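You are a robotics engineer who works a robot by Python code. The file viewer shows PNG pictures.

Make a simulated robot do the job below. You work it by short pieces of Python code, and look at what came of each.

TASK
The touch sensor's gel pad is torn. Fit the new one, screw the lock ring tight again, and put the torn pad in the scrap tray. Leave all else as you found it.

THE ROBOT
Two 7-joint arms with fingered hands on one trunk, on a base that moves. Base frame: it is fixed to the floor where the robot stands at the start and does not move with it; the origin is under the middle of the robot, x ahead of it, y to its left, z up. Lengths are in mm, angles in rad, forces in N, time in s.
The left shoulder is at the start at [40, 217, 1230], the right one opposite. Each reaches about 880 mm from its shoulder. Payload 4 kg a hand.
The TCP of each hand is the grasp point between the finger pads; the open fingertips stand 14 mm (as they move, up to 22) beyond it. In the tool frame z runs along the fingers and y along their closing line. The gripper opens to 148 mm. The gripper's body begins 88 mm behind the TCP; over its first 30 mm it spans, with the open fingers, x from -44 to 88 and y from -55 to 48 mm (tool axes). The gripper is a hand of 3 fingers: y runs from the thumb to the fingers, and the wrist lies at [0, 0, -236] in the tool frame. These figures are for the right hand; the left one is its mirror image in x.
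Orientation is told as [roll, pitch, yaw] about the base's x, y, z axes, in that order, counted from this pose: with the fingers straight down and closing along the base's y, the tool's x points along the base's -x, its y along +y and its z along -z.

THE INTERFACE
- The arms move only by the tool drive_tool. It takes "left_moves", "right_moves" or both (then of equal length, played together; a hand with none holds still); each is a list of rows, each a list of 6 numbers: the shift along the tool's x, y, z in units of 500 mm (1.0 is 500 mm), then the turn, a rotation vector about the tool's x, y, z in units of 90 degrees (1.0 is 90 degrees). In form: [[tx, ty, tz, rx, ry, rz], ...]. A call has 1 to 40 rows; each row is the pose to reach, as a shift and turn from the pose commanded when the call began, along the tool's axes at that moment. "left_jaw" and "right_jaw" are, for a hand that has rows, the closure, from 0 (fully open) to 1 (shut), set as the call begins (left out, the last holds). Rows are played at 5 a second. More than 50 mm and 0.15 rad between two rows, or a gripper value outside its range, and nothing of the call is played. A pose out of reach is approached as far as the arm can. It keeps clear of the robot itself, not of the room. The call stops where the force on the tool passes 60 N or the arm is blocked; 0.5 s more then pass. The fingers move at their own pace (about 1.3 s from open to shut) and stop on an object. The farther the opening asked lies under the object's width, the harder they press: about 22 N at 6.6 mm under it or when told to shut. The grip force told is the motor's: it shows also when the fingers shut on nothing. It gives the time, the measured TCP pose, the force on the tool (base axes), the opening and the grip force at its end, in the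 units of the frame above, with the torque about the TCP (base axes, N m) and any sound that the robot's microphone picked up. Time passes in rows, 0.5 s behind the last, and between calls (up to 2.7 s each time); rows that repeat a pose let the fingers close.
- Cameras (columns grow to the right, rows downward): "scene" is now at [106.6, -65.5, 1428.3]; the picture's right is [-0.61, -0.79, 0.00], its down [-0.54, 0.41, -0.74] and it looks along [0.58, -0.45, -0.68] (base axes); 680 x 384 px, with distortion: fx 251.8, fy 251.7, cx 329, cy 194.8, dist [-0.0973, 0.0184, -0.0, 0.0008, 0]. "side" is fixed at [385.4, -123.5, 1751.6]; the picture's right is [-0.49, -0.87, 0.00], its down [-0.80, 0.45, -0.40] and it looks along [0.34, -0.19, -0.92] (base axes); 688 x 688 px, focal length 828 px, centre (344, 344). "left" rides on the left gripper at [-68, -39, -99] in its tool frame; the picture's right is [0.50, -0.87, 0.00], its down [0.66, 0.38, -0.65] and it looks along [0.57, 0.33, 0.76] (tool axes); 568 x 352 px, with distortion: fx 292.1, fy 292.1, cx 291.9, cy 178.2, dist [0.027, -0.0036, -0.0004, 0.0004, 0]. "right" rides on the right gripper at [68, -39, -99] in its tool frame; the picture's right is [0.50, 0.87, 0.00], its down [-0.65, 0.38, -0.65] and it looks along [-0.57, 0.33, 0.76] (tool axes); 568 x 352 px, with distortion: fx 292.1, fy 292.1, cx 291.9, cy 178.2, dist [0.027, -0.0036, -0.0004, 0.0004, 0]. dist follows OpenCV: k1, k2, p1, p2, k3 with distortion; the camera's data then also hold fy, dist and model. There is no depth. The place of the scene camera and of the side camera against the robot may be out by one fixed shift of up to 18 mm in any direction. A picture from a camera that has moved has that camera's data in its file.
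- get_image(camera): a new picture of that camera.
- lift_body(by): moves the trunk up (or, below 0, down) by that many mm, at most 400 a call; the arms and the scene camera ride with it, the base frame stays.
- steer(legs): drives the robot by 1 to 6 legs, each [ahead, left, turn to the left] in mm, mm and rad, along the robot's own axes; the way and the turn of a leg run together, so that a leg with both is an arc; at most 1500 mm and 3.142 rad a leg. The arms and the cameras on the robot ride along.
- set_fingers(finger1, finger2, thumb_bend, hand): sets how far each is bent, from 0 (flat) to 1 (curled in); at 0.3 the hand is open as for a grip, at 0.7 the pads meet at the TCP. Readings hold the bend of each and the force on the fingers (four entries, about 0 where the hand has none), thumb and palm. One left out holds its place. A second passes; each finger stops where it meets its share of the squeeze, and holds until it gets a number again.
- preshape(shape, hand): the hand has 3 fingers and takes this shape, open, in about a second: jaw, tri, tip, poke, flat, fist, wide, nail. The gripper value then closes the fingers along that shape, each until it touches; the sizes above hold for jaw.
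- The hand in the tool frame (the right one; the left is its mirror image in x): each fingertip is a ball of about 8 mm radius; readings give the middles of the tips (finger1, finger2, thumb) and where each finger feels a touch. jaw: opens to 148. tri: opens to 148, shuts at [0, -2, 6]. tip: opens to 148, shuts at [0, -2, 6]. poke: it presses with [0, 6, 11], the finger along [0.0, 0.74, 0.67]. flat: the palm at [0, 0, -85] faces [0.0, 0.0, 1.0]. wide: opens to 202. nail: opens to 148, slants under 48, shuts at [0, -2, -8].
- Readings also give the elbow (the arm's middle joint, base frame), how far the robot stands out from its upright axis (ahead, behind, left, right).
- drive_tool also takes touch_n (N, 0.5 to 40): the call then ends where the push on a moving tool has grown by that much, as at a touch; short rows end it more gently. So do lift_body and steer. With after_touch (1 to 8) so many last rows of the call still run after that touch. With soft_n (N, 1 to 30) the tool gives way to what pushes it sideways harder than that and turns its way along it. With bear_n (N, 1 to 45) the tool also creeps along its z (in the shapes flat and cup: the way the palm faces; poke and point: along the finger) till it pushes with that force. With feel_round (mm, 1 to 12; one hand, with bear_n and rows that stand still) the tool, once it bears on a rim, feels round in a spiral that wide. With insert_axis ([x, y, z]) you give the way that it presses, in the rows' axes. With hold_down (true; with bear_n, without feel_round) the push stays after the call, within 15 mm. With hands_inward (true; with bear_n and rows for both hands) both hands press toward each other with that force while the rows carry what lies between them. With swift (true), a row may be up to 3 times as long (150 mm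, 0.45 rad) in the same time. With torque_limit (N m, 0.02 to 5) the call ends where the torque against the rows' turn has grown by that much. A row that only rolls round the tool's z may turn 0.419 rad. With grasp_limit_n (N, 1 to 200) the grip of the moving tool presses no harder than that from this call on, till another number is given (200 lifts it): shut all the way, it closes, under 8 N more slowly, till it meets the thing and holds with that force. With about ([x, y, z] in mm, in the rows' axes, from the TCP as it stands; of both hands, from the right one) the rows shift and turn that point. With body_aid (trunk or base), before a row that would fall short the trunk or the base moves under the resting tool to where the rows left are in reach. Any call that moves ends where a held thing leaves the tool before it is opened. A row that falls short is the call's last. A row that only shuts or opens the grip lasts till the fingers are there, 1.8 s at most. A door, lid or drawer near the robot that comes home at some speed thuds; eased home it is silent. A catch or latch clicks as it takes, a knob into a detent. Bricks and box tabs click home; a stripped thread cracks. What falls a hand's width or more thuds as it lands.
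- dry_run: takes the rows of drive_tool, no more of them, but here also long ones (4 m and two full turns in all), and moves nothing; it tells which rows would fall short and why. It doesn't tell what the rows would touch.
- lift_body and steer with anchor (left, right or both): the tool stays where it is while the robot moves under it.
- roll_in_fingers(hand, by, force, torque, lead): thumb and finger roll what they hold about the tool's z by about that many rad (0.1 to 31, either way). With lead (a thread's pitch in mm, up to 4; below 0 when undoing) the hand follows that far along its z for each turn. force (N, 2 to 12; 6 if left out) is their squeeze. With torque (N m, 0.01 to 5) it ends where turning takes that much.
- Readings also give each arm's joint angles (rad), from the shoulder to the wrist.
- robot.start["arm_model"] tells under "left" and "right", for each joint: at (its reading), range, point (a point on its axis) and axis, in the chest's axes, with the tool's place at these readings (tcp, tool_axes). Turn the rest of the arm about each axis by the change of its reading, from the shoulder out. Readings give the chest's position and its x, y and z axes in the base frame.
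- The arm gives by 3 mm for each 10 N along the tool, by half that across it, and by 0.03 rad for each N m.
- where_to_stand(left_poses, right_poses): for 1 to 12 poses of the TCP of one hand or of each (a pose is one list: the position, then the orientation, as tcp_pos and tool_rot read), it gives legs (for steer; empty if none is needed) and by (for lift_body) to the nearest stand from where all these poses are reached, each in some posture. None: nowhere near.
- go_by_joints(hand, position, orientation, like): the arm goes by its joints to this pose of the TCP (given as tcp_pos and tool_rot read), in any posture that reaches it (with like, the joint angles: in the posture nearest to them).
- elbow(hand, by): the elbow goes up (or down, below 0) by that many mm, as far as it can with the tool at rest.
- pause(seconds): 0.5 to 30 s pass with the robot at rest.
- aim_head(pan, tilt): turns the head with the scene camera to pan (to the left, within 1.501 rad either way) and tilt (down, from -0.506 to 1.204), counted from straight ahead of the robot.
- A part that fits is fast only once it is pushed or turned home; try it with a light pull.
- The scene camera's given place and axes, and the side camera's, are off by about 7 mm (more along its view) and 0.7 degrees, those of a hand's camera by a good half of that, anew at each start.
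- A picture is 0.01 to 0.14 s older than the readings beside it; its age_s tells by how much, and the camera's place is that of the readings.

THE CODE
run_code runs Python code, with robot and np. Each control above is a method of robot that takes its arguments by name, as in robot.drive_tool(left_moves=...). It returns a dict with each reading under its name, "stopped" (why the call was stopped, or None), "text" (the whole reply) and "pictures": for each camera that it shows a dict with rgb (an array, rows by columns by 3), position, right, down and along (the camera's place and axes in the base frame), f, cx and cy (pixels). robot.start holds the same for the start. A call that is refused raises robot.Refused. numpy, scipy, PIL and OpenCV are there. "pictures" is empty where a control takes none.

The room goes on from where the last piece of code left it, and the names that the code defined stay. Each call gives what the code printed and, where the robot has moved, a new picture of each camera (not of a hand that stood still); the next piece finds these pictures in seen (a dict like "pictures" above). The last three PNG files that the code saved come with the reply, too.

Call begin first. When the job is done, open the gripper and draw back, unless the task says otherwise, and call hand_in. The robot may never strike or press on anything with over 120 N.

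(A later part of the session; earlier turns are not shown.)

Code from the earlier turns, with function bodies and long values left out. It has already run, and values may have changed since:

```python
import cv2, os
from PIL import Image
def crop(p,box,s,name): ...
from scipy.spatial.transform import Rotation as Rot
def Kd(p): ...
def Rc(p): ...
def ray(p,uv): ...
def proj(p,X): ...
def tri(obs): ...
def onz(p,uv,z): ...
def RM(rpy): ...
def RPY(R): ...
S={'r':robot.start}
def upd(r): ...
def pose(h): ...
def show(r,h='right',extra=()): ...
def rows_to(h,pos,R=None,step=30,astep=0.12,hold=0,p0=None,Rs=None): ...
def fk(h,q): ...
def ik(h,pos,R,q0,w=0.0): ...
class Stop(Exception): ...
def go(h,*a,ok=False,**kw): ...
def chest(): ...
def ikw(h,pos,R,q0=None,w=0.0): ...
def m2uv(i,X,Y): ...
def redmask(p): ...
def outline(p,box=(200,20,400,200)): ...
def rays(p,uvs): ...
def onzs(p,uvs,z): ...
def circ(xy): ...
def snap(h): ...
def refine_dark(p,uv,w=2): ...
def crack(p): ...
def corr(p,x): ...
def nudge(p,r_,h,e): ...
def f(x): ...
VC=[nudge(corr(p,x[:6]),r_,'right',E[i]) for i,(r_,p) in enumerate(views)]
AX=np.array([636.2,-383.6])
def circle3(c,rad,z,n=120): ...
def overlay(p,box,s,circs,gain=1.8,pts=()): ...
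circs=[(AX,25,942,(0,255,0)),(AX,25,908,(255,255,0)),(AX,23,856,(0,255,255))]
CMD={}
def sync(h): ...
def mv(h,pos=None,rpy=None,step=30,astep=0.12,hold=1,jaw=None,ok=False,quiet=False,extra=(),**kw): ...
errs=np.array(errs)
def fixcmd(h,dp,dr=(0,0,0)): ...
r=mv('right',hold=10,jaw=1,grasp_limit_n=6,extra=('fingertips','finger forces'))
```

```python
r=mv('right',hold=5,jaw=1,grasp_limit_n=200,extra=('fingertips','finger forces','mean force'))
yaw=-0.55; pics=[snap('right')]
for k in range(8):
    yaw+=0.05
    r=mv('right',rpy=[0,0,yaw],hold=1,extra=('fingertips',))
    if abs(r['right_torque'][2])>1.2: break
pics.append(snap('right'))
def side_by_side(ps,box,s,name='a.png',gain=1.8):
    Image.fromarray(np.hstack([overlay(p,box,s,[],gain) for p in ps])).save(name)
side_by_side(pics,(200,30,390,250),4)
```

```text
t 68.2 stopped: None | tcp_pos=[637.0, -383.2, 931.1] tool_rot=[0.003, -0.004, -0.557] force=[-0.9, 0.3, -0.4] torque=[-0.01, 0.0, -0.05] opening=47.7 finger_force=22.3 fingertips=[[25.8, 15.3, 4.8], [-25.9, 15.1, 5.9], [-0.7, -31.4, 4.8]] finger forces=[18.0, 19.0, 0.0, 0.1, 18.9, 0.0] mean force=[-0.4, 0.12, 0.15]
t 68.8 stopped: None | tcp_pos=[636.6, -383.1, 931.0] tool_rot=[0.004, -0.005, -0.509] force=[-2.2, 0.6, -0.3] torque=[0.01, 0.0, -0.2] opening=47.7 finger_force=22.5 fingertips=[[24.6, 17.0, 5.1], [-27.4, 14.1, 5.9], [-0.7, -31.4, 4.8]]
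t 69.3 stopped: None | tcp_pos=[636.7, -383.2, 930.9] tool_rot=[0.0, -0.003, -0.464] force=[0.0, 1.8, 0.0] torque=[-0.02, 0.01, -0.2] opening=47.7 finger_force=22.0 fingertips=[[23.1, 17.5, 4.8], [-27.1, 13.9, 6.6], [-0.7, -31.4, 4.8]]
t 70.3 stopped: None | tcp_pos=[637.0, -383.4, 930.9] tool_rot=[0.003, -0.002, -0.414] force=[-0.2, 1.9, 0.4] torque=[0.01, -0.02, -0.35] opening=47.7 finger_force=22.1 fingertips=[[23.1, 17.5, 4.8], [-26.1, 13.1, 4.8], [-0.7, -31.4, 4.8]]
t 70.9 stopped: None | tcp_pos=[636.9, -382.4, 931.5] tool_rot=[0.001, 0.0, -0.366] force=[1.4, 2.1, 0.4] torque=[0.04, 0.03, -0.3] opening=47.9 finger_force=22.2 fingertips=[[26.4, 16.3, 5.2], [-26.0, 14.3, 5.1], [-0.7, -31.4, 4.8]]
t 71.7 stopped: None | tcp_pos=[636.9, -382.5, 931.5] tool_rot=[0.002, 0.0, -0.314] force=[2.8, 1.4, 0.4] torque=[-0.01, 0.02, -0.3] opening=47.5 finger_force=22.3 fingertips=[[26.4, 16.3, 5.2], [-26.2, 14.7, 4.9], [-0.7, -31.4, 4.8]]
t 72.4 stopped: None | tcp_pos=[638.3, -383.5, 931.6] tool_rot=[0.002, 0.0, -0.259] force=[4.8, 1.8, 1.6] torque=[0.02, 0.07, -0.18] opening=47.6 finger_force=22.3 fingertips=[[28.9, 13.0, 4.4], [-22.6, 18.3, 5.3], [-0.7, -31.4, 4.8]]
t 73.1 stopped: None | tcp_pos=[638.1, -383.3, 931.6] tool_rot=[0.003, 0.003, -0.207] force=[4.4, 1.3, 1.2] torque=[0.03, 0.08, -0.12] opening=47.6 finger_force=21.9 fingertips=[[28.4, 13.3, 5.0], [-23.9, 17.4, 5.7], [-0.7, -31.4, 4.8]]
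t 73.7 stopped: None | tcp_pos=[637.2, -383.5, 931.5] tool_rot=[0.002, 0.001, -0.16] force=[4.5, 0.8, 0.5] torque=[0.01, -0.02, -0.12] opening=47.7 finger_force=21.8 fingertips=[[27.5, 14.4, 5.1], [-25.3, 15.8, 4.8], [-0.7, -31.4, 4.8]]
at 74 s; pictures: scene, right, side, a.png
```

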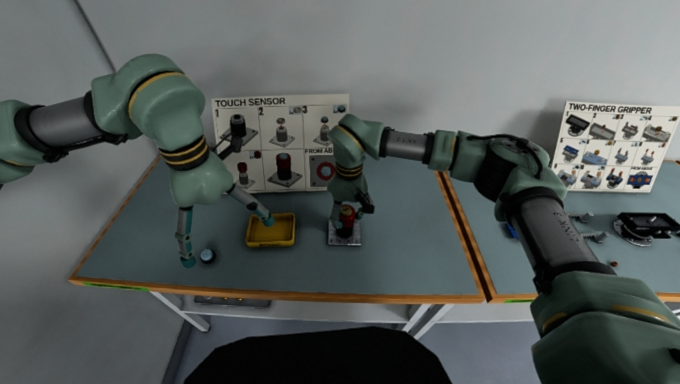

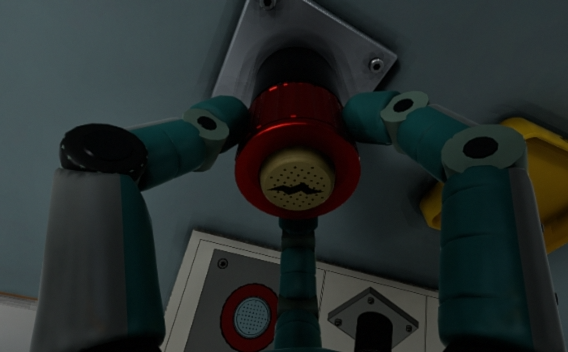

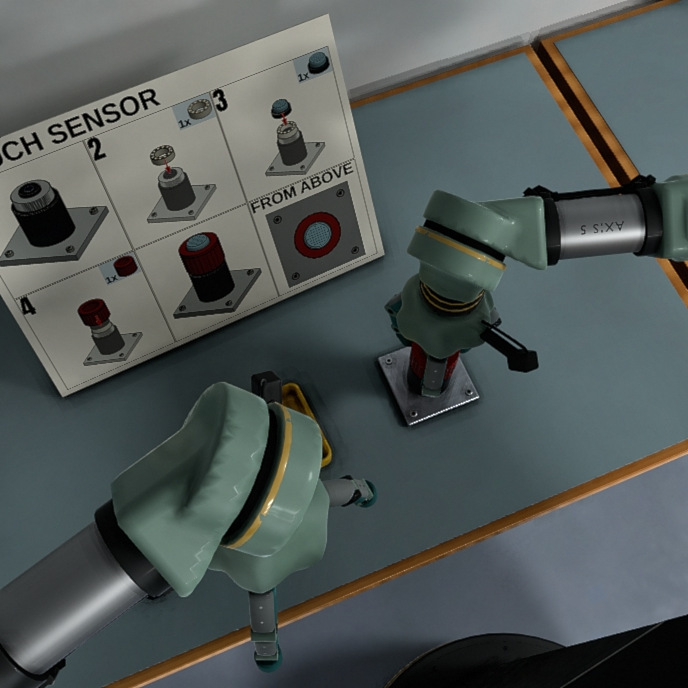

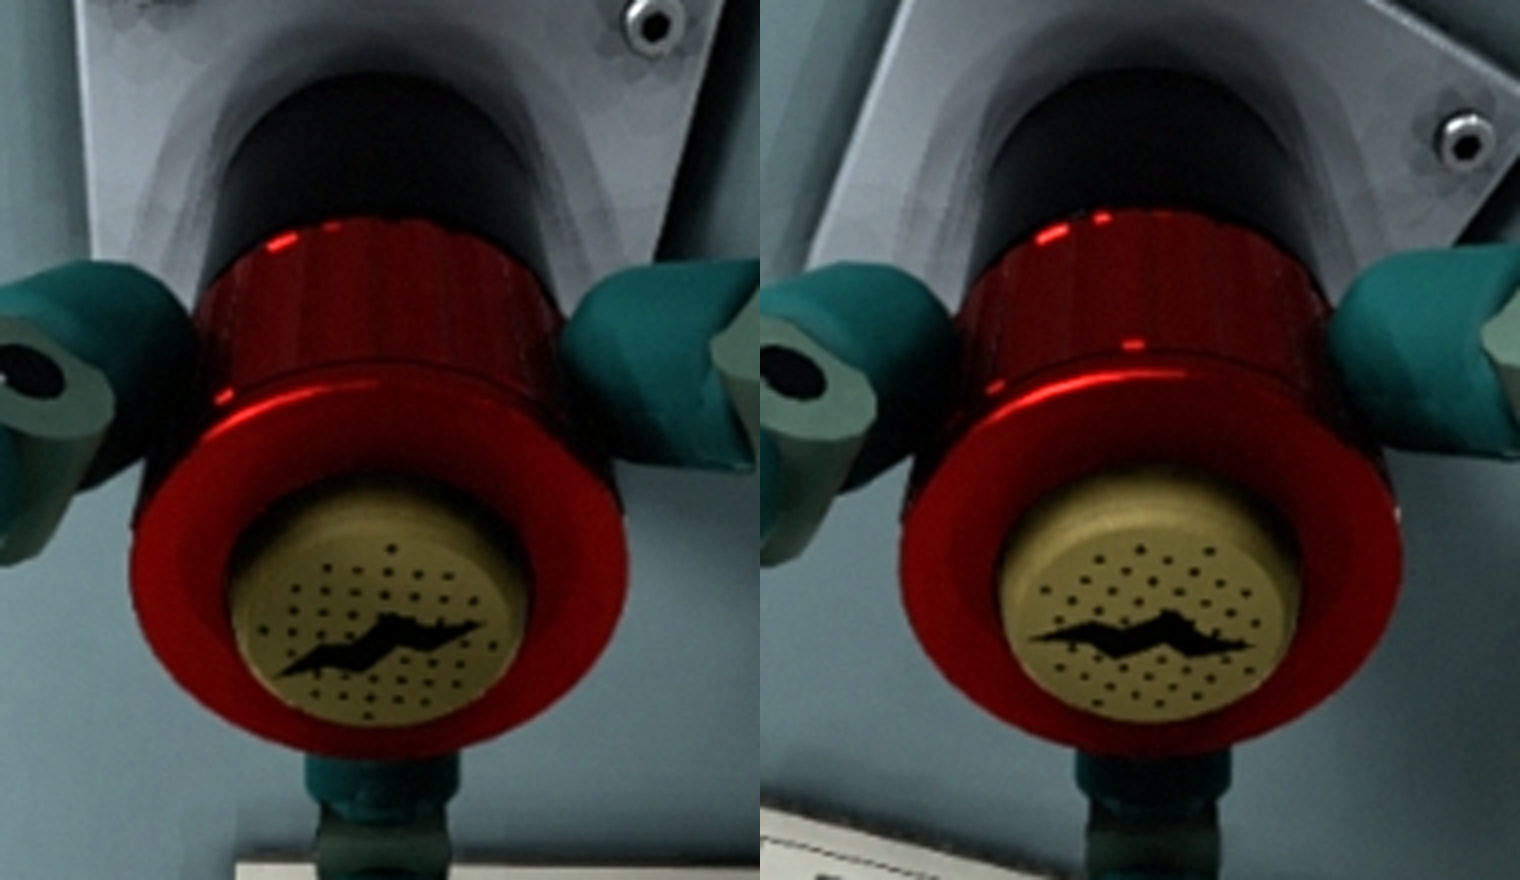

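```python
LOG=[]
def turn(dy,pitch,gxy=0.12,gz=0.2,fz0=0.0,hold=2,**kw):
    global yaw
    r=S['r'];F=np.array(r.get('right_mean force',r['right_force']),float)
    p=CMD['right'][0]+np.array([gxy*F[0],gxy*F[1],gz*(F[2]-fz0)+pitch*dy/(2*np.pi)])
    yaw+=dy
    r=mv('right',p,[0,0,yaw],astep=0.15,hold=hold,quiet=True,**kw)
    F=np.array(r.get('right_mean force',r['right_force']),float)
    print(f"yaw {yaw:.2f} cmd {p.round(2)} meas {r['right_tcp_pos']} F {F.round(1)} T {r['right_torque']} op {r['right_opening']} {r['stopped'] or ''}",[r[k] for k in r if 'sound' in k] or '')
    LOG.append((yaw,p.copy(),F,r['right_torque']))
    return r
turn(0,0,hold=3)
for k in range(8): r=turn(0.3,1.5,hold=3)
print(r['text'])
```

```text
yaw -0.15 cmd [ 636.74 -383.5   931.1 ] meas [637.2, -383.5, 931.5] F [3.4 1.2 1.1] T [0.03, 0.02, -0.04] op 47.7  
yaw 0.15 cmd [ 637.14 -383.36  931.4 ] meas [637.1, -383.1, 931.5] F [1.1 0.9 1.3] T [0.02, 0.05, -0.02] op 47.7  
yaw 0.45 cmd [ 637.27 -383.26  931.72] meas [637.1, -381.3, 931.0] F [-0.5  1.8  0.4] T [-0.01, 0.03, -0.04] op 47.8  
yaw 0.75 cmd [ 637.2  -383.04  931.88] meas [636.9, -381.0, 931.0] F [-1.2  1.9  1.1] T [0.02, 0.09, -0.02] op 47.8  
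yaw 1.05 cmd [ 637.07 -382.82  932.17] meas [636.6, -380.9, 931.1] F [-0.9  1.2  1.3] T [-0.09, 0.03, -0.05] op 47.9  
yaw 1.35 cmd [ 636.96 -382.68  932.49] meas [635.9, -381.8, 932.5] F [-2.  -0.9  0. ] T [-0.02, -0.01, -0.07] op 47.9  
yaw 1.65 cmd [ 636.72 -382.79  932.57] meas [635.6, -382.2, 932.7] F [-1.6  0.8  0.4] T [-0.02, 0.04, -0.03] op 47.9  
yaw 1.95 cmd [ 636.53 -382.69  932.71] meas [635.4, -382.2, 932.7] F [-2.  -0.9 -0. ] T [-0.05, 0.0, -0.02] op 47.9  
yaw 2.25 cmd [ 636.28 -382.8   932.78] meas [636.3, -382.2, 930.9] F [-1.6 -1.2  0.6] T [0.0, 0.05, -0.05] op 47.5  
time: 83.8
left_tcp_pos: [511.2, -134.1, 1090.1]
left_tool_rot: [-0.002, 0.001, -0.005]
left_force: [0.1, -0.3, -0.6]
left_mean force: [0.13, -0.06, 0.06]
left_torque: [-0.01, 0.03, 0.0]
left_opening: 147.8
left_finger_force: 0.1
left_shape: jaw
left_bend: [0.3, 0.3, 0.3]
left_finger forces: [0.0, 0.0, 0.0, 0.0, 0.1, 0.1]
left_fingertips: [[-71.4, 40.7, 5.6], [71.0, 41.3, 6.4], [0.1, -81.6, 5.8]]
left_joint angles: [1.759, 0.681, -1.473, 2.105, -2.037, 2.066, -0.826]
left_elbow: [443.6, 135.4, 1289.7]
right_tcp_pos: [636.3, -382.2, 930.9]
right_tool_rot: [-0.005, 0.002, 2.245]
right_force: [-1.9, -1.5, 1.3]
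right_mean force: [-1.57, -1.24, 0.63]
right_torque: [0.0, 0.05, -0.05]
right_opening: 47.5
right_finger_force: 21.7
right_shape: jaw
right_bend: [0.58, 0.59, 0.57]
right_finger forces: [22.4, 18.2, 0.0, 0.0, 19.8, 0.0]
right_fingertips: [[26.4, 16.7, 5.1], [-24.2, 15.1, 4.7], [-0.7, -31.4, 4.8]]
right_touch: [[23.1, 12.8, 4.6], [-20.9, 12.8, 5.5], [1.1, -26.0, 5.7]]
right_joint angles: [1.639, 0.382, -1.876, 1.552, -1.955, 1.532, 0.023]
right_elbow: [490.4, -618.4, 1245.1]
right joints allow a turn about the tool's z of: [3.491, -2.967]
trunk travel left (down, up): [-401.0, 105.0]
robot x, y, heading: [105.4, -285.8, -0.004]
stands out: [635.0, 276.0, 489.0, 400.0]
chest position: [108.6, -286.3, 1230.3]
chest axes: [[1.0, -0.0038, -0.0045], [0.0038, 1.0, -0.0002], [0.0045, 0.0002, 1.0]]
head pan, tilt: [-0.099, 0.799]
stops so far: 1
at 84 s; pictures: scene, right, side
```

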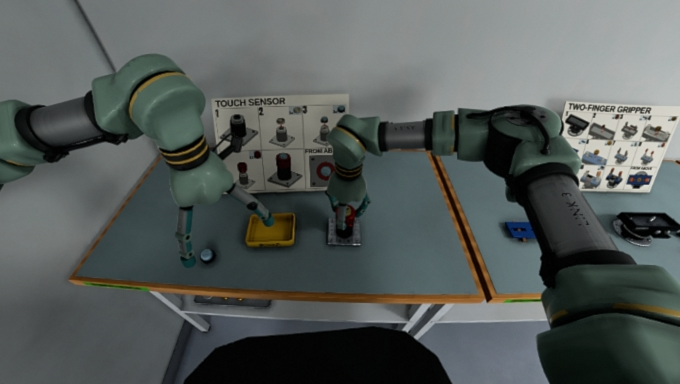

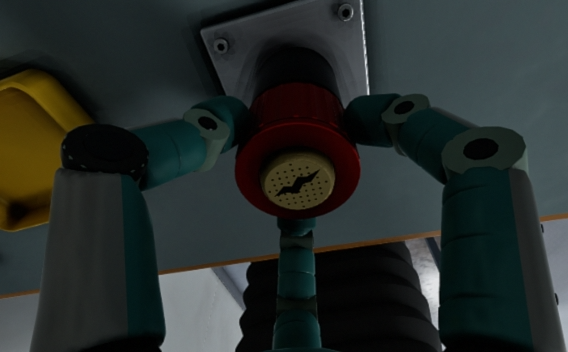

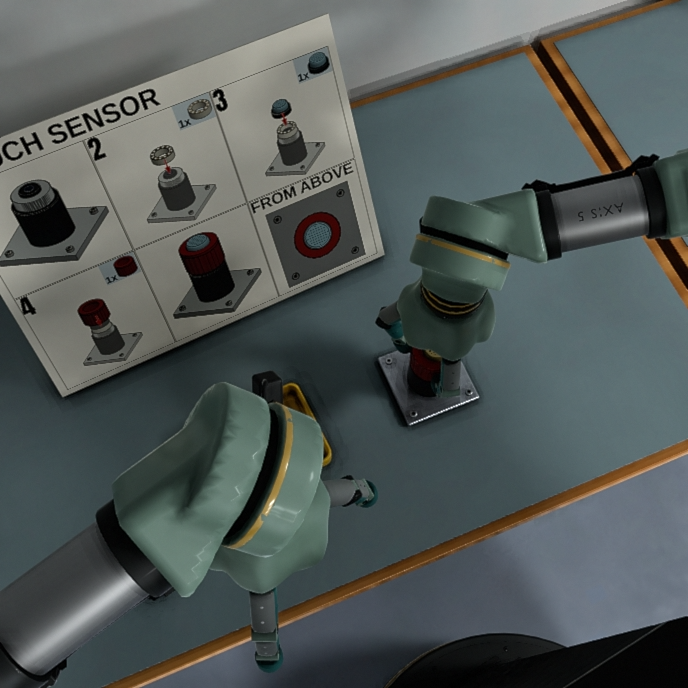

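```python
for k in range(9): r=turn(0.3,3,hold=3)
print(r['right_joint angles'])
```

```text
yaw 2.55 cmd [ 636.09 -382.95  933.05] meas [636.1, -382.5, 931.1] F [-1.2 -1.5 -0. ] T [-0.01, 0.03, -0.02] op 47.6  
yaw 2.85 cmd [ 635.95 -383.13  933.19] meas [635.8, -382.9, 931.3] F [-1.2  0.3  0. ] T [0.0, 0.06, -0.01] op 48.2  
yaw 3.15 cmd [ 635.81 -383.1   933.34] meas [635.9, -382.8, 931.3] F [-1.2 -1.5  0.1] T [-0.08, 0.03, 0.0] op 48.2  
yaw 3.45 cmd [ 635.67 -383.28  933.5 ] meas [635.7, -383.2, 931.5] F [0.5 0.2 0. ] T [0.04, -0.01, -0.04] op 47.8  
yaw 3.75 cmd [ 635.73 -383.26  933.65] meas [635.6, -383.2, 931.5] F [ 2.3 -1.5  0.1] T [-0.04, 0.02, -0.01] op 47.8  
yaw 4.05 cmd [ 636.01 -383.43  933.81] meas [636.0, -383.3, 931.6] F [-0.5 -1.6 -1.1] T [-0.02, -0.03, 0.02] op 48.1  
yaw 4.35 cmd [ 635.96 -383.63  933.73] meas [636.2, -383.4, 931.6] F [-1.1 -1.7 -0.8] T [-0.06, -0.01, -0.05] op 47.8  
yaw 4.65 cmd [ 635.82 -383.83  933.72] meas [635.4, -384.7, 931.9] F [ 2.5 -0.1  0. ] T [-0.02, -0.04, -0.04] op 47.6  
yaw 4.95 cmd [ 636.13 -383.84  933.87] meas [635.6, -384.6, 932.0] F [ 2.1 -1.2  0. ] T [-0.03, -0.07, -0.03] op 47.6  
[1.754, 0.34, -2.066, 1.553, -1.761, 1.351, -2.628]
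at 96 s; pictures: scene, right, side
```

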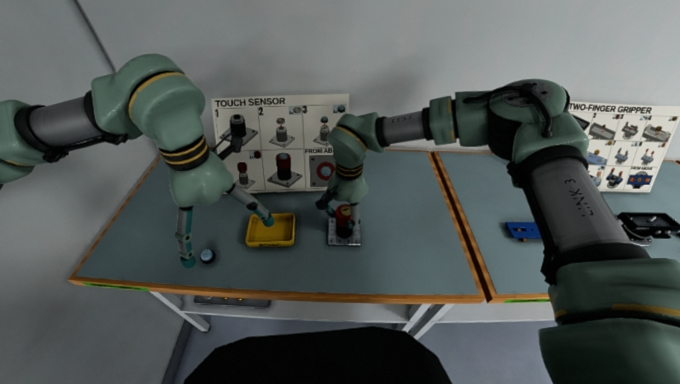

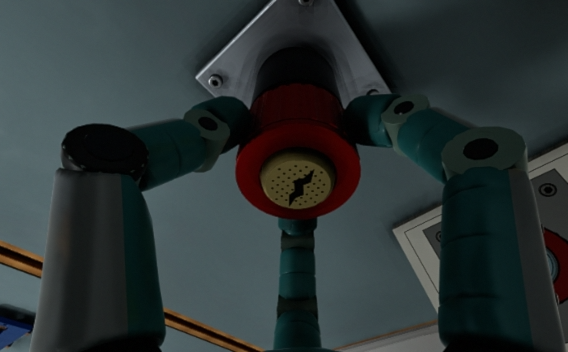

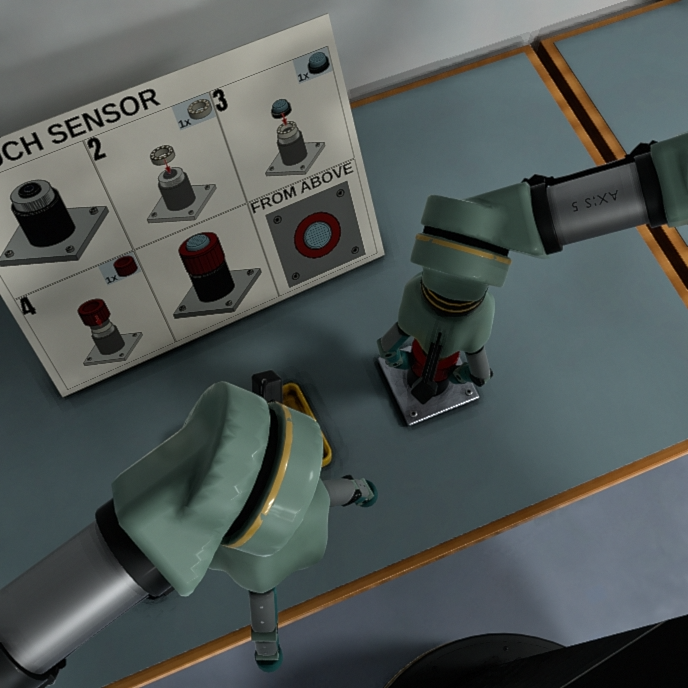

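```python
def pulltest(dz=2.0,n=2,back=True):
    p0=CMD['right'][0].copy()
    for k in range(1,n+1):
        r=mv('right',p0+[0,0,dz*k/n],hold=3,quiet=True); F=r['right_mean force']
        print('  pull',dz*k/n,r['right_tcp_pos'],F,r['right_fingertips'])
        if F[2]<-3.5: break
    if back: mv('right',p0,hold=2,quiet=True)
    return F[2]
pulltest(3,3)
```

```text
pull 1.0 [635.7, -384.5, 932.1] [2.42, -1.35, -1.66] [[26.8, 16.0, 5.1], [-25.2, 15.7, 5.0], [0.2, -30.2, 5.0]]
  pull 2.0 [635.9, -384.4, 932.4] [1.5, -0.98, -4.33] [[25.6, 15.9, 4.8], [-26.1, 15.8, 5.3], [0.1, -30.8, 5.4]]
at 99 s; pictures: scene, side
```

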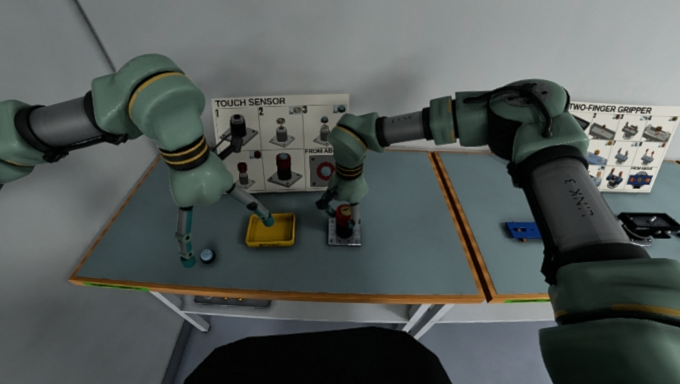

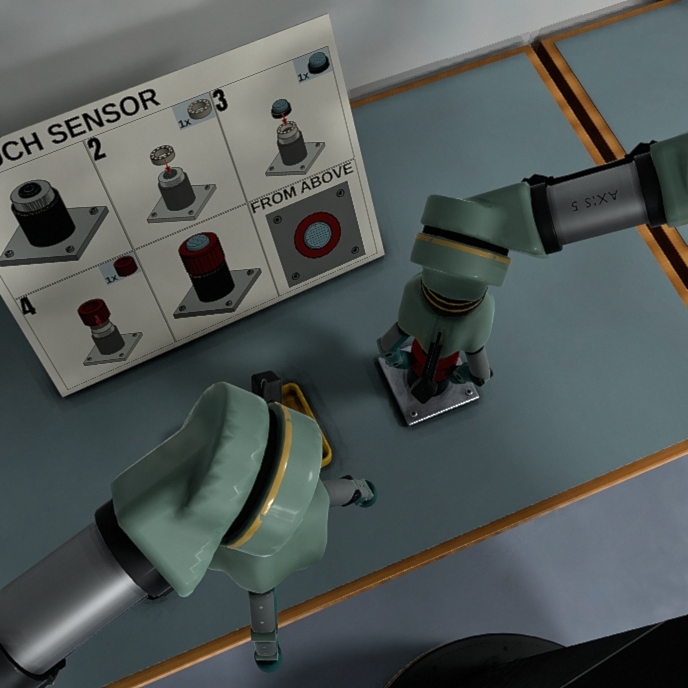

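```python
TOT=yaw+0.55
def rewind(to,z=None,xy=None):
    global yaw
    r=mv('right',hold=4,jaw=0.5,quiet=True)
    assert r['right_opening']>66,r['right_opening']
    p=CMD['right'][0].copy()
    if z is not None: p[2]=z
    if xy is not None: p[:2]=xy
    n=int(np.ceil(abs(to-yaw)/2.8));y0=yaw
    for k in range(1,n+1):
        yaw=y0+(to-y0)*k/n; r=mv('right',p,[0,0,yaw],astep=0.14,hold=1,quiet=True)
    r=mv('right',hold=8,jaw=1,grasp_limit_n=6,quiet=True)
    show(r,'right',('fingertips','mean force'))
    r=mv('right',hold=4,jaw=1,grasp_limit_n=200,quiet=True)
    show(r,'right',('fingertips','mean force'))
    return r
rewind(-0.55,z=932.5,xy=[636.4,-383.4])
picA=snap('right')
z0=CMD['right'][0][2]
for k in range(18):
    r=turn(0.3,2,hold=3,fz0=-1.5,gz=0.25)
    if CMD['right'][0][2]-z0>2+ (yaw+0.55)*0.6: print('rising');break
```

```text
t 113.2 stopped: None | tcp_pos=[637.2, -383.5, 931.5] tool_rot=[0.0, 0.0, -0.55] force=[0.9, -0.7, 0.1] torque=[0.0, 0.0, -0.01] opening=49.4 finger_force=5.6 fingertips=[[27.4, 16.1, 5.1], [-26.4, 15.0, 6.7], [-0.3, -31.6, 5.7]] mean force=[0.46, -0.06, 0.08]
t 114.3 stopped: None | tcp_pos=[636.8, -383.6, 930.9] tool_rot=[0.0, 0.0, -0.55] force=[2.1, -0.8, 0.5] torque=[0.01, -0.01, 0.01] opening=48.2 finger_force=22.1 fingertips=[[26.5, 15.9, 4.7], [-25.8, 14.8, 5.0], [-0.7, -29.7, 5.5]] mean force=[0.87, -0.17, 0.05]
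yaw -0.25 cmd [ 636.5  -383.42  932.98] meas [637.2, -383.5, 931.3] F [ 0.2 -0.2  0. ] T [-0.01, 0.02, -0.04] op 48.0  
yaw 0.05 cmd [ 636.53 -383.44  933.46] meas [637.6, -383.8, 932.2] F [ 1.8 -0.8 -3.2] T [-0.03, 0.01, -0.01] op 47.8  
yaw 0.35 cmd [ 636.75 -383.54  933.14] meas [637.6, -383.4, 932.4] F [ 2.  -1.  -3.6] T [-0.02, 0.04, -0.02] op 47.9  
yaw 0.65 cmd [ 636.99 -383.66  932.7 ] meas [637.6, -383.3, 932.3] F [ 0.6  0.6 -1.3] T [-0.02, 0.02, -0.05] op 47.9  
yaw 0.95 cmd [ 637.06 -383.59  932.84] meas [637.4, -383.3, 932.3] F [-0.1  1.7 -1.3] T [-0.01, 0.04, -0.01] op 47.9  
yaw 1.25 cmd [ 637.05 -383.38  933.  ] meas [635.9, -383.0, 931.2] F [-1.6  2.4 -2.8] T [0.0, -0.01, -0.05] op 47.9  
yaw 1.55 cmd [ 636.85 -383.1   932.77] meas [635.7, -382.8, 931.1] F [-2.6 -0.1 -1.2] T [-0.06, 0.04, -0.03] op 47.9  
yaw 1.85 cmd [ 636.54 -383.11  932.95] meas [635.4, -382.9, 931.2] F [-1.6  1.1 -0.5] T [0.04, 0.01, -0.07] op 47.9  
yaw 2.15 cmd [ 636.34 -382.97  933.29] meas [636.6, -382.9, 932.7] F [ 0.  -1.3 -3.5] T [0.0, 0.01, -0.06] op 47.9  
yaw 2.45 cmd [ 636.35 -383.13  932.88] meas [636.5, -382.9, 932.6] F [-2.3 -1.4 -0.8] T [-0.01, -0.05, 0.01] op 47.8  
yaw 2.75 cmd [ 636.07 -383.3   933.14] meas [636.4, -383.2, 932.7] F [-2.4 -1.7 -1.2] T [-0.02, -0.04, -0.03] op 47.8  
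yaw 3.05 cmd [ 635.79 -383.5   933.32] meas [637.1, -382.5, 931.6] F [-0.7 -0.3 -0.8] T [0.0, 0.05, 0.02] op 47.9  
yaw 3.35 cmd [ 635.71 -383.53  933.59] meas [637.2, -382.6, 931.7] F [ 1.  -1.5 -0.9] T [0.01, -0.02, -0.05] op 47.9  
yaw 3.65 cmd [ 635.82 -383.72  933.84] meas [637.4, -382.8, 931.9] F [ 0.7 -1.5 -2.6] T [-0.01, -0.04, -0.02] op 47.9  
yaw 3.95 cmd [ 635.9  -383.9   933.66] meas [637.4, -382.9, 931.9] F [ 1.  -2.1 -1.3] T [-0.02, 0.0, -0.04] op 47.9  
yaw 4.25 cmd [ 636.02 -384.15  933.8 ] meas [637.4, -382.9, 932.1] F [ 1.2 -1.8 -3. ] T [-0.04, 0.01, -0.03] op 47.9  
yaw 4.55 cmd [ 636.16 -384.37  933.53] meas [637.6, -383.0, 932.0] F [ 1.3 -1.2 -1. ] T [-0.01, 0.04, -0.06] op 47.9  
yaw 4.85 cmd [ 636.31 -384.51  933.76] meas [635.9, -384.5, 932.1] F [ 1.1 -1.  -0.7] T [-0.05, 0.0, -0.01] op 47.9
at 136 s; pictures: scene, right, side
```

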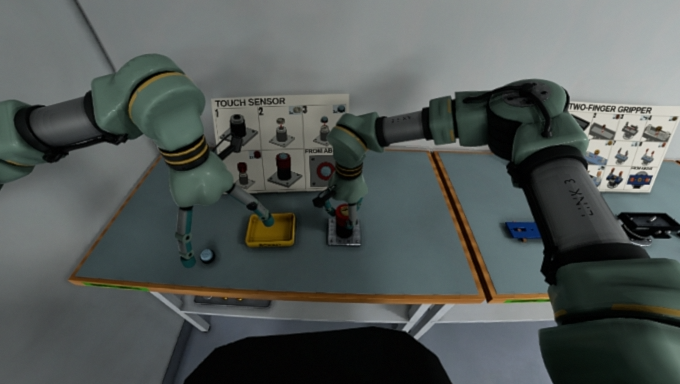

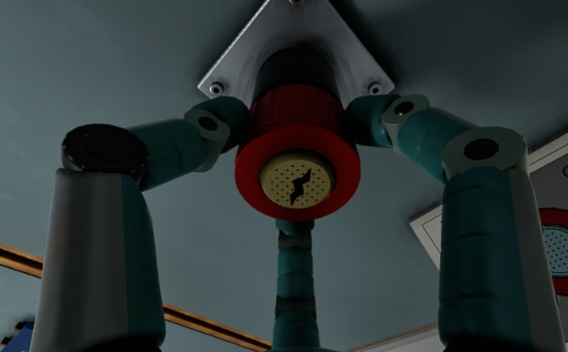

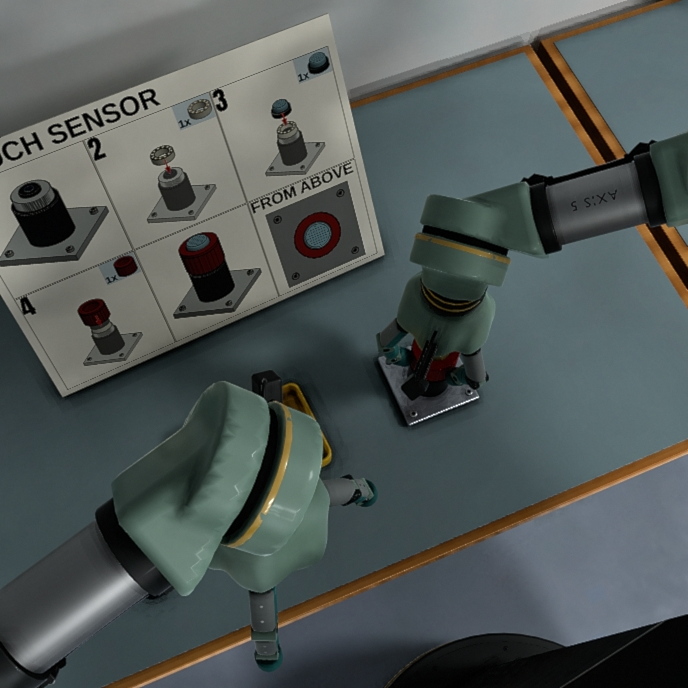

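```python
TOT+=yaw+0.55; print(TOT)
picB=snap('right')
Fz=pulltest(2,2)
if Fz<-2:
    mv('right',CMD['right'][0]-[0,0,0.4],hold=1,quiet=True)
    rewind(-0.55,z=933.5,xy=[636.5,-383.4])
    picC=snap('right')
    z0=CMD['right'][0][2]
    for k in range(18):
        r=turn(0.3,1.2,hold=3,fz0=-1.5,gz=0.2)
        if CMD['right'][0][2]-z0>2+ (yaw+0.55)*0.3: print('rising');break
    side_by_side([pics[0],picA,picC],(220,30,380,240),4)
```

```text
10.899999999999997
  pull 1.0 [636.1, -384.7, 932.3] [0.14, 0.25, -3.24] [[28.0, 14.7, 5.0], [-26.2, 14.9, 4.8], [0.3, -31.0, 5.0]]
  pull 2.0 [636.3, -384.8, 932.5] [-1.19, 1.44, -5.47] [[28.0, 14.7, 5.0], [-26.2, 14.9, 4.8], [0.3, -31.0, 5.0]]
t 154.0 stopped: None | tcp_pos=[635.8, -382.8, 933.0] tool_rot=[-0.001, 0.003, -0.555] force=[1.7, -0.2, -0.4] torque=[-0.01, 0.02, 0.0] opening=49.5 finger_force=6.4 fingertips=[[26.6, 16.6, 5.4], [-26.5, 15.5, 6.3], [0.9, -31.8, 4.5]] mean force=[0.55, 0.12, -0.09]
t 155.1 stopped: None | tcp_pos=[636.6, -383.9, 931.3] tool_rot=[-0.003, 0.003, -0.555] force=[1.3, -0.4, -0.3] torque=[0.02, 0.0, -0.04] opening=48.7 finger_force=21.9 fingertips=[[26.5, 15.3, 5.3], [-26.2, 15.2, 4.3], [0.5, -30.4, 5.0]] mean force=[0.83, -0.38, -0.23]
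yaw -0.25 cmd [ 636.6  -383.45  933.81] meas [636.8, -384.0, 931.7] F [-0.4  1.2  0.1] T [0.01, -0.03, -0.01] op 48.6  
yaw 0.05 cmd [ 636.55 -383.3   934.2 ] meas [637.5, -383.4, 932.2] F [ 0.9  2.  -2.8] T [0.0, 0.04, -0.06] op 48.6  
yaw 0.35 cmd [ 636.65 -383.05  934.  ] meas [637.6, -383.3, 932.3] F [-1.2  2.  -3. ] T [0.04, 0.03, -0.04] op 48.2  
yaw 0.65 cmd [ 636.51 -382.82  933.76] meas [637.6, -383.1, 932.5] F [-2.1  0.4 -2.8] T [-0.04, 0.0, -0.04] op 48.1  
yaw 0.95 cmd [ 636.26 -382.77  933.56] meas [637.2, -382.9, 933.0] F [ 0.7 -0.7 -0.7] T [-0.04, 0.0, -0.05] op 48.0  
yaw 1.25 cmd [ 636.35 -382.86  933.77] meas [637.0, -383.0, 933.3] F [ 2.7  1.  -2.1] T [0.0, -0.01, 0.01] op 48.1  
yaw 1.55 cmd [ 636.67 -382.74  933.71] meas [637.2, -383.0, 933.3] F [-0.5  1.6 -1.8] T [0.03, 0.02, -0.02] op 47.7  
yaw 1.85 cmd [ 636.61 -382.55  933.71] meas [637.2, -382.8, 933.3] F [-2.  -0.2 -0.5] T [0.0, 0.02, -0.03] op 47.5  
yaw 2.15 cmd [ 636.37 -382.57  933.97] meas [637.6, -383.2, 933.5] F [-2.   0.4 -2.9] T [0.02, 0.01, 0.0] op 47.5  
yaw 2.45 cmd [ 636.13 -382.52  933.74] meas [637.4, -383.3, 933.4] F [-1.6  0.8 -0.6] T [0.04, 0.01, 0.0] op 48.1  
yaw 2.75 cmd [ 635.93 -382.43  933.98] meas [636.0, -383.0, 934.7] F [ 0.4 -1.2 -0. ] T [0.03, -0.01, -0.05] op 48.1  
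yaw 3.05 cmd [ 635.97 -382.57  934.33] meas [636.0, -383.1, 935.0] F [ 1.8 -1.8 -2. ] T [-0.04, 0.0, -0.03] op 48.1  
yaw 3.35 cmd [ 636.19 -382.78  934.29] meas [636.0, -383.2, 935.1] F [ 1.8 -1.9 -2.4] T [-0.05, -0.01, -0.08] op 48.0  
yaw 3.65 cmd [ 636.41 -383.01  934.17] meas [636.0, -383.2, 935.0] F [ 2.  -2.4 -0.4] T [-0.02, 0.01, -0.02] op 48.1  
yaw 3.95 cmd [ 636.66 -383.29  934.46] meas [636.4, -383.3, 933.2] F [-0.1 -1.9 -2.7] T [-0.02, 0.01, 0.0] op 47.9  
yaw 4.25 cmd [ 636.64 -383.52  934.28] meas [636.3, -383.4, 933.1] F [ 0.1 -1.1 -0.7] T [0.01, 0.03, -0.02] op 47.9  
yaw 4.55 cmd [ 636.65 -383.66  934.51] meas [636.6, -383.5, 933.3] F [-0.7 -1.4 -1.7] T [-0.06, 0.04, -0.02] op 47.5  
yaw 4.85 cmd [ 636.57 -383.82  934.52] meas [636.6, -383.6, 933.4] F [ 0.3 -0.8 -0.4] T [-0.01, -0.03, -0.05] op 47.7
at 177 s; pictures: scene, side, a.png
```

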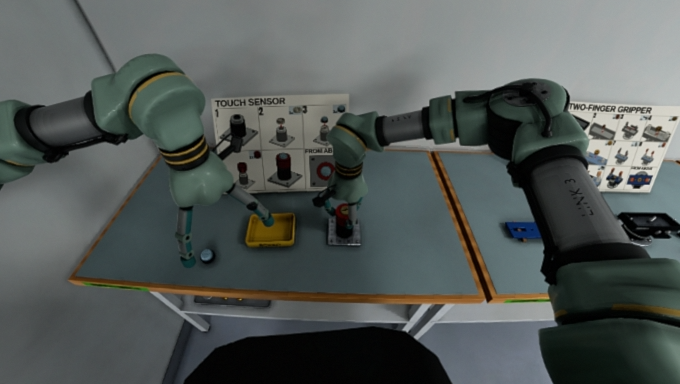

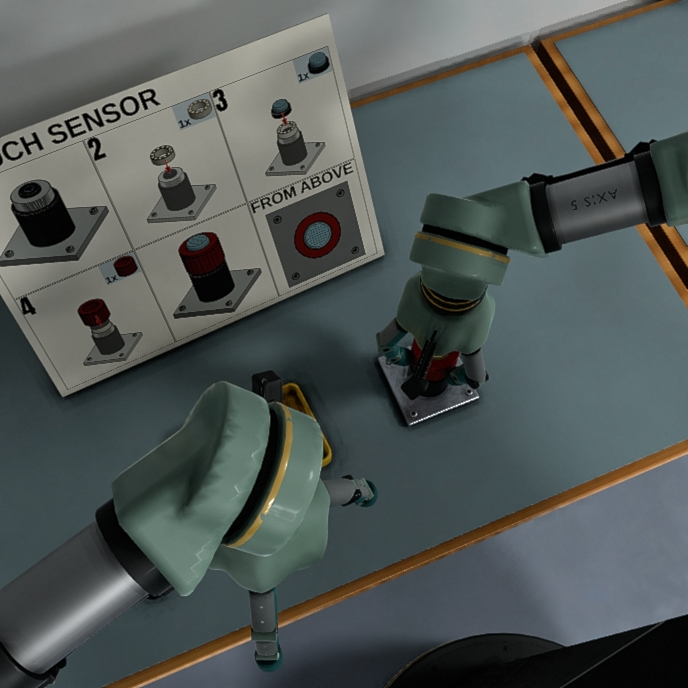

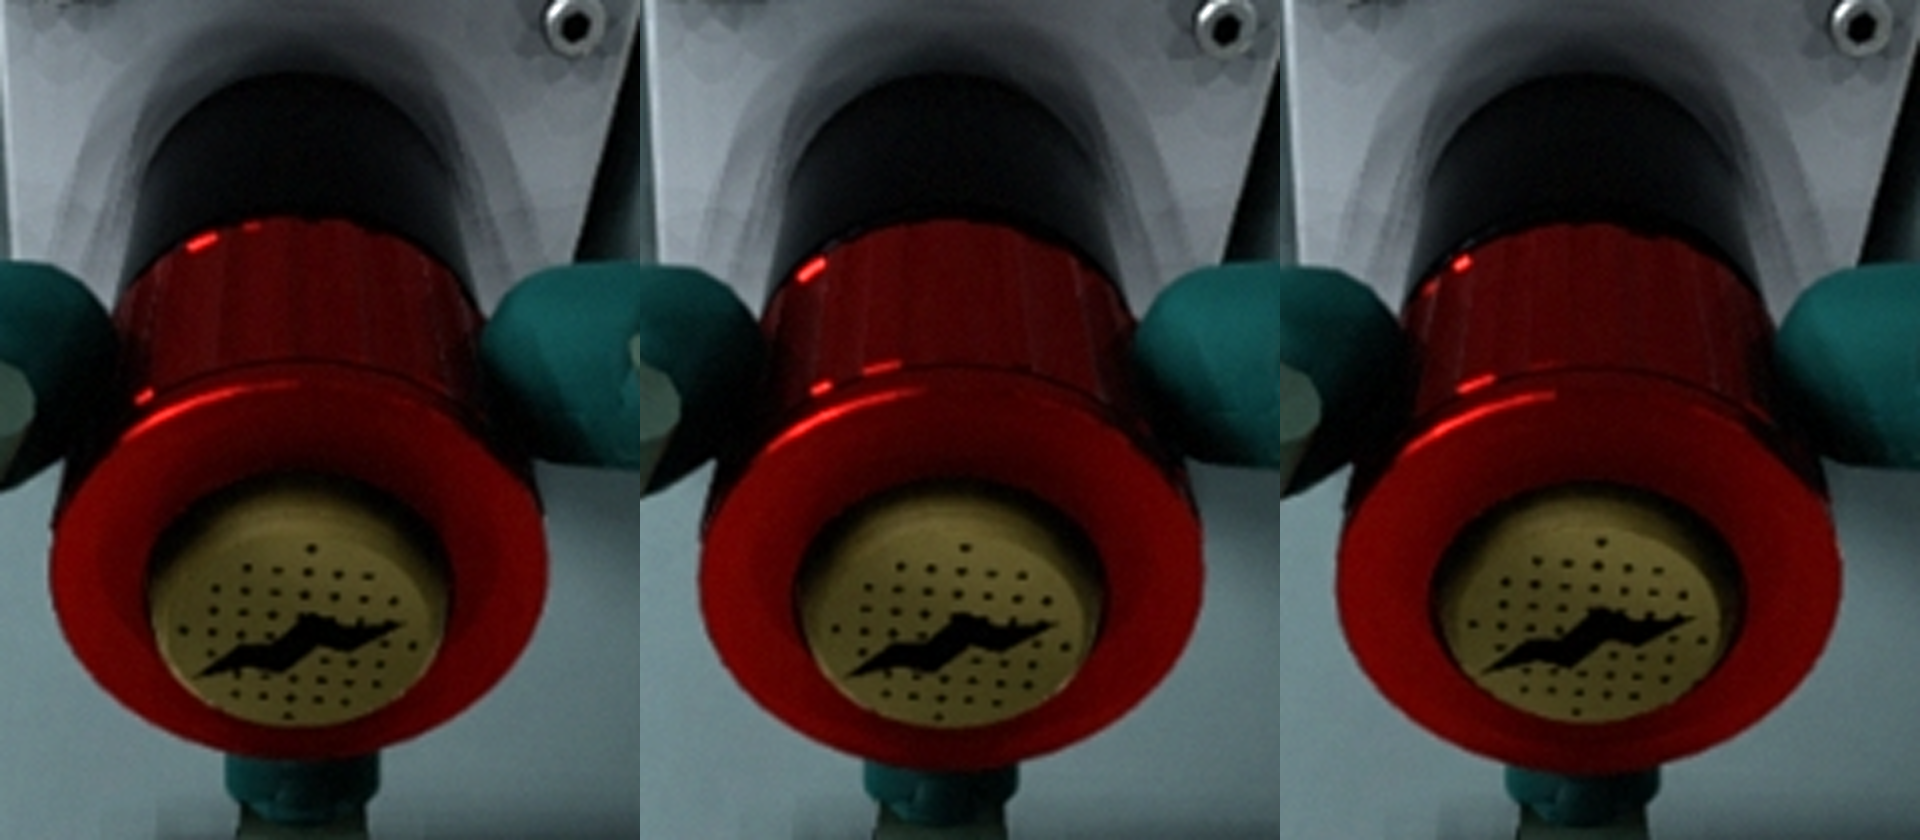

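```python
TOT+=yaw+0.55; print(TOT)
Fz=pulltest(2,2)
if Fz<-2:
    mv('right',CMD['right'][0]-[0,0,0.2],hold=1,quiet=True)
    rewind(-0.55,z=935,xy=[636.4,-383.3])
    picD=snap('right')
    z0=CMD['right'][0][2]
    for k in range(18):
        r=turn(0.3,1.3,hold=3,fz0=-1.8,gz=0.2)
        if CMD['right'][0][2]-z0>2+ (yaw+0.55)*0.25: print('rising');break
```

```text
16.299999999999997
  pull 1.0 [636.5, -383.7, 933.5] [1.54, 0.23, -2.65] [[26.7, 16.2, 5.4], [-25.9, 16.2, 5.1], [-0.1, -30.4, 5.4]]
  pull 2.0 [636.5, -383.8, 933.7] [2.02, 0.84, -5.01] [[26.7, 16.2, 5.4], [-26.2, 16.0, 6.2], [-0.1, -30.4, 5.4]]
t 194.6 stopped: None | tcp_pos=[635.4, -384.3, 935.5] tool_rot=[0.0, 0.002, -0.55] force=[-1.8, -0.7, 0.4] torque=[-0.03, -0.03, 0.03] opening=44.6 finger_force=5.8 fingertips=[[27.3, 15.6, 5.9], [-27.5, 16.7, 6.2], [0.3, -30.2, 6.4]] mean force=[-0.55, -0.51, 0.08]
t 195.7 stopped: None | tcp_pos=[636.6, -384.6, 933.9] tool_rot=[-0.002, 0.004, -0.55] force=[-0.7, -1.8, 1.0] torque=[-0.01, 0.02, 0.0] opening=45.1 finger_force=22.4 fingertips=[[27.4, 14.7, 5.8], [-27.3, 14.3, 5.9], [0.1, -28.5, 6.1]] mean force=[-1.1, -0.86, -0.28]
yaw -0.25 cmd [ 636.27 -383.4   935.37] meas [636.6, -384.6, 934.0] F [-1.5 -1.5 -0.2] T [0.0, 0.03, -0.02] op 44.9  
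yaw 0.05 cmd [ 636.09 -383.58  935.76] meas [636.6, -384.8, 934.1] F [ 2.1 -1.4  0.2] T [0.02, 0.01, -0.04] op 45.2  
yaw 0.35 cmd [ 636.34 -383.75  936.22] meas [636.9, -385.0, 934.0] F [ 2.5 -0.9 -0.2] T [-0.03, 0.0, -0.05] op 45.2  
yaw 0.65 cmd [ 636.64 -383.86  936.6 ] meas [636.5, -384.8, 936.7] F [0.6 1.2 0. ] T [-0.03, -0.04, -0.04] op 45.2  
yaw 0.95 cmd [ 636.72 -383.72  937.03] meas [636.7, -384.7, 937.0] F [ 1.9  1.3 -1.5] T [-0.01, -0.07, -0.07] op 45.2  
yaw 1.25 cmd [ 636.94 -383.57  937.15] meas [636.5, -384.1, 935.3] F [ 2.6 -0.7 -1.4] T [0.02, 0.01, -0.03] op 45.2  
yaw 1.55 cmd [ 637.25 -383.65  937.28] meas [636.7, -383.7, 935.4] F [ 2.4 -0.9 -1.7] T [0.01, -0.01, -0.04] op 45.2  
yaw 1.85 cmd [ 637.54 -383.76  937.37] meas [636.8, -383.7, 935.5] F [ 3.1  1.  -1.8] T [0.02, -0.04, -0.03] op 45.1  
yaw 2.15 cmd [ 637.91 -383.64  937.43] meas [637.2, -382.5, 935.5] F [ 0.8  1.6 -1.4] T [0.02, -0.05, -0.04] op 45.2  
yaw 2.45 cmd [ 638.01 -383.44  937.58] meas [637.1, -382.3, 935.7] F [-0.1  2.6 -4.3] T [0.03, 0.01, -0.03] op 45.2  
yaw 2.75 cmd [ 638.   -383.13  937.14] meas [636.9, -382.0, 935.7] F [-0.8  2.  -2.1] T [0.03, 0.06, -0.02] op 45.2  
yaw 3.05 cmd [ 637.91 -382.89  937.15] meas [636.7, -382.8, 935.7] F [-2.  2. -2.] T [0.01, -0.01, -0.08] op 45.2  
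yaw 3.35 cmd [ 637.67 -382.66  937.17] meas [636.5, -382.7, 935.7] F [-2.7  1.3 -2. ] T [0.02, 0.0, -0.06] op 45.2  
yaw 3.65 cmd [ 637.35 -382.5   937.19] meas [637.2, -381.8, 936.0] F [-2.3  1.7  0. ] T [0.02, 0.05, -0.03] op 45.2  
yaw 3.95 cmd [ 637.07 -382.3   937.62] meas [636.9, -381.9, 936.3] F [-2.5  1.7 -2.1] T [0.02, -0.01, -0.03] op 45.2  
yaw 4.25 cmd [ 636.78 -382.09  937.62] meas [635.5, -383.3, 935.6] F [-2.2  0.5 -1.8] T [0.05, 0.04, -0.04] op 45.3  
yaw 4.55 cmd [ 636.52 -382.03  937.68] meas [635.7, -381.8, 935.4] F [-0.5 -1.8 -1.5] T [-0.02, 0.0, -0.04] op 45.3  
yaw 4.85 cmd [ 636.46 -382.25  937.8 ] meas [635.8, -382.0, 935.5] F [-2.  -1.7 -1.9] T [0.04, -0.04, 0.01] op 45.3
at 216 s; pictures: scene, side
```

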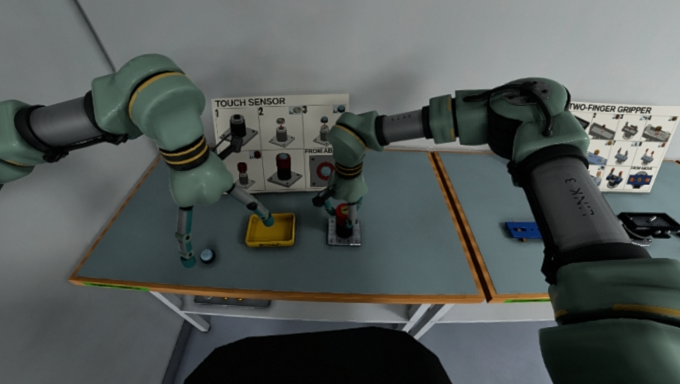

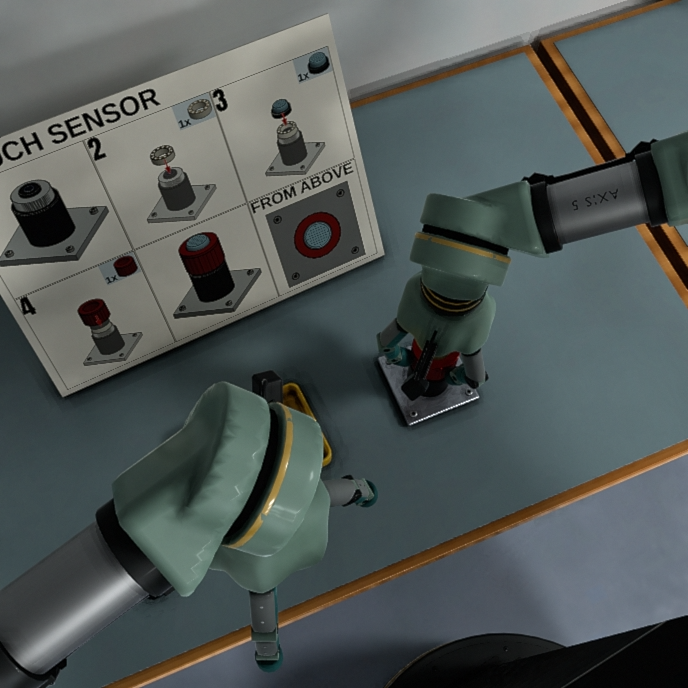

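```python
TOT+=yaw+0.55; print(TOT)
picE=snap('right')
Fz=pulltest(2,2)
if Fz<-2:
    mv('right',CMD['right'][0]-[0,0,0.6],hold=1,quiet=True)
    rewind(-0.55,z=936.5,xy=[636.7,-383.2])
    picF=snap('right')
    z0=CMD['right'][0][2]
    for k in range(18):
        r=turn(0.3,1.3,hold=3,fz0=-1.8,gz=0.2)
        if CMD['right'][0][2]-z0>2.5+ (yaw+0.55)*0.25: print('rising');break
    side_by_side([picD,picF,snap('right')],(220,30,380,240),4)
```

```text
21.699999999999996
  pull 1.0 [635.8, -382.0, 935.6] [-1.46, -1.29, -4.1] [[26.5, 15.8, 6.2], [-26.9, 15.3, 5.0], [0.1, -28.5, 6.1]]
t 232.1 stopped: None | tcp_pos=[636.1, -383.1, 936.7] tool_rot=[0.004, -0.003, -0.552] force=[-0.5, -1.1, 0.4] torque=[-0.03, -0.01, 0.01] opening=46.5 finger_force=5.5 fingertips=[[27.1, 15.7, 5.9], [-28.6, 16.1, 5.7], [0.3, -31.1, 5.9]] mean force=[-0.65, -0.45, 0.15]
t 233.2 stopped: None | tcp_pos=[636.3, -383.0, 934.9] tool_rot=[0.004, -0.003, -0.552] force=[-1.5, -0.9, 0.2] torque=[-0.03, 0.05, -0.01] opening=46.2 finger_force=22.3 fingertips=[[25.9, 15.2, 4.4], [-26.9, 15.1, 5.0], [-0.8, -29.9, 6.0]] mean force=[-1.29, -0.68, -0.09]
yaw -0.25 cmd [ 636.55 -383.28  936.9 ] meas [636.2, -383.1, 935.1] F [-1.6 -0.3 -0. ] T [0.05, -0.04, -0.09] op 46.5  
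yaw 0.05 cmd [ 636.35 -383.32  937.32] meas [636.0, -383.3, 935.2] F [ 1.5  0.6 -0.3] T [0.0, -0.03, -0.05] op 46.3  
yaw 0.35 cmd [ 636.53 -383.25  937.67] meas [635.9, -383.3, 935.4] F [1.3 0.8 0.1] T [0.05, 0.0, -0.05] op 46.2  
yaw 0.65 cmd [ 636.68 -383.16  938.12] meas [636.9, -383.1, 935.8] F [-0.4 -0.1 -0.4] T [0.0, -0.05, -0.07] op 46.2  
yaw 0.95 cmd [ 636.63 -383.17  938.46] meas [637.1, -383.1, 935.9] F [-1.2 -1.2 -3.3] T [-0.01, 0.04, -0.03] op 45.9  
yaw 1.25 cmd [ 636.49 -383.32  938.22] meas [637.0, -383.1, 936.0] F [ 1.2 -1.3 -2.7] T [0.01, 0.0, 0.01] op 46.2  
yaw 1.55 cmd [ 636.62 -383.48  938.11] meas [637.0, -383.2, 936.1] F [ 1.8 -1.6 -2.2] T [-0.01, -0.01, -0.04] op 46.2  
yaw 1.85 cmd [ 636.84 -383.67  938.09] meas [637.3, -383.2, 936.2] F [-0.3 -1.4 -2.6] T [-0.01, 0.02, -0.04] op 46.2  
yaw 2.15 cmd [ 636.8  -383.84  937.98] meas [637.3, -383.4, 936.3] F [ 1.1  0.6 -2.8] T [0.02, -0.02, -0.04] op 46.2  
yaw 2.45 cmd [ 636.94 -383.77  937.83] meas [637.3, -383.3, 936.3] F [ 1.4  0.3 -2.8] T [0.03, 0.04, -0.03] op 46.2  
yaw 2.75 cmd [ 637.11 -383.74  937.7 ] meas [637.4, -384.3, 937.6] F [ 0.7  1.4 -1.2] T [-0.02, 0.0, -0.03] op 46.2  
yaw 3.05 cmd [ 637.19 -383.57  937.89] meas [637.0, -384.2, 938.1] F [-0.   0.3 -0.6] T [0.01, -0.01, 0.0] op 46.3  
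yaw 3.35 cmd [ 637.19 -383.53  938.2 ] meas [637.1, -384.2, 937.9] F [ 0.7  0.1 -0.7] T [0.04, -0.01, 0.0] op 46.7  
yaw 3.65 cmd [ 637.27 -383.52  938.47] meas [636.8, -384.0, 937.7] F [ 0.8  1.4 -0.9] T [0.01, 0.0, 0.0] op 46.4  
yaw 3.95 cmd [ 637.37 -383.36  938.73] meas [637.1, -383.9, 937.7] F [-0.1  0.8 -0.8] T [-0.02, 0.01, -0.01] op 46.4  
yaw 4.25 cmd [ 637.35 -383.27  938.98] meas [636.1, -384.7, 938.2] F [-0.2  0.  -0.4] T [0.0, -0.02, 0.01] op 46.1  
yaw 4.55 cmd [ 637.32 -383.26  939.32] meas [637.1, -382.8, 939.0] F [ 0.   0.1 -0.3] T [-0.01, -0.03, 0.01] op 46.1  
yaw 4.85 cmd [ 637.33 -383.25  939.68] meas [636.8, -382.7, 940.3] F [ 0.3 -0.2 -0.8] T [-0.02, -0.02, 0.0] op 46.6
at 255 s; pictures: scene, right, side, a.png
```

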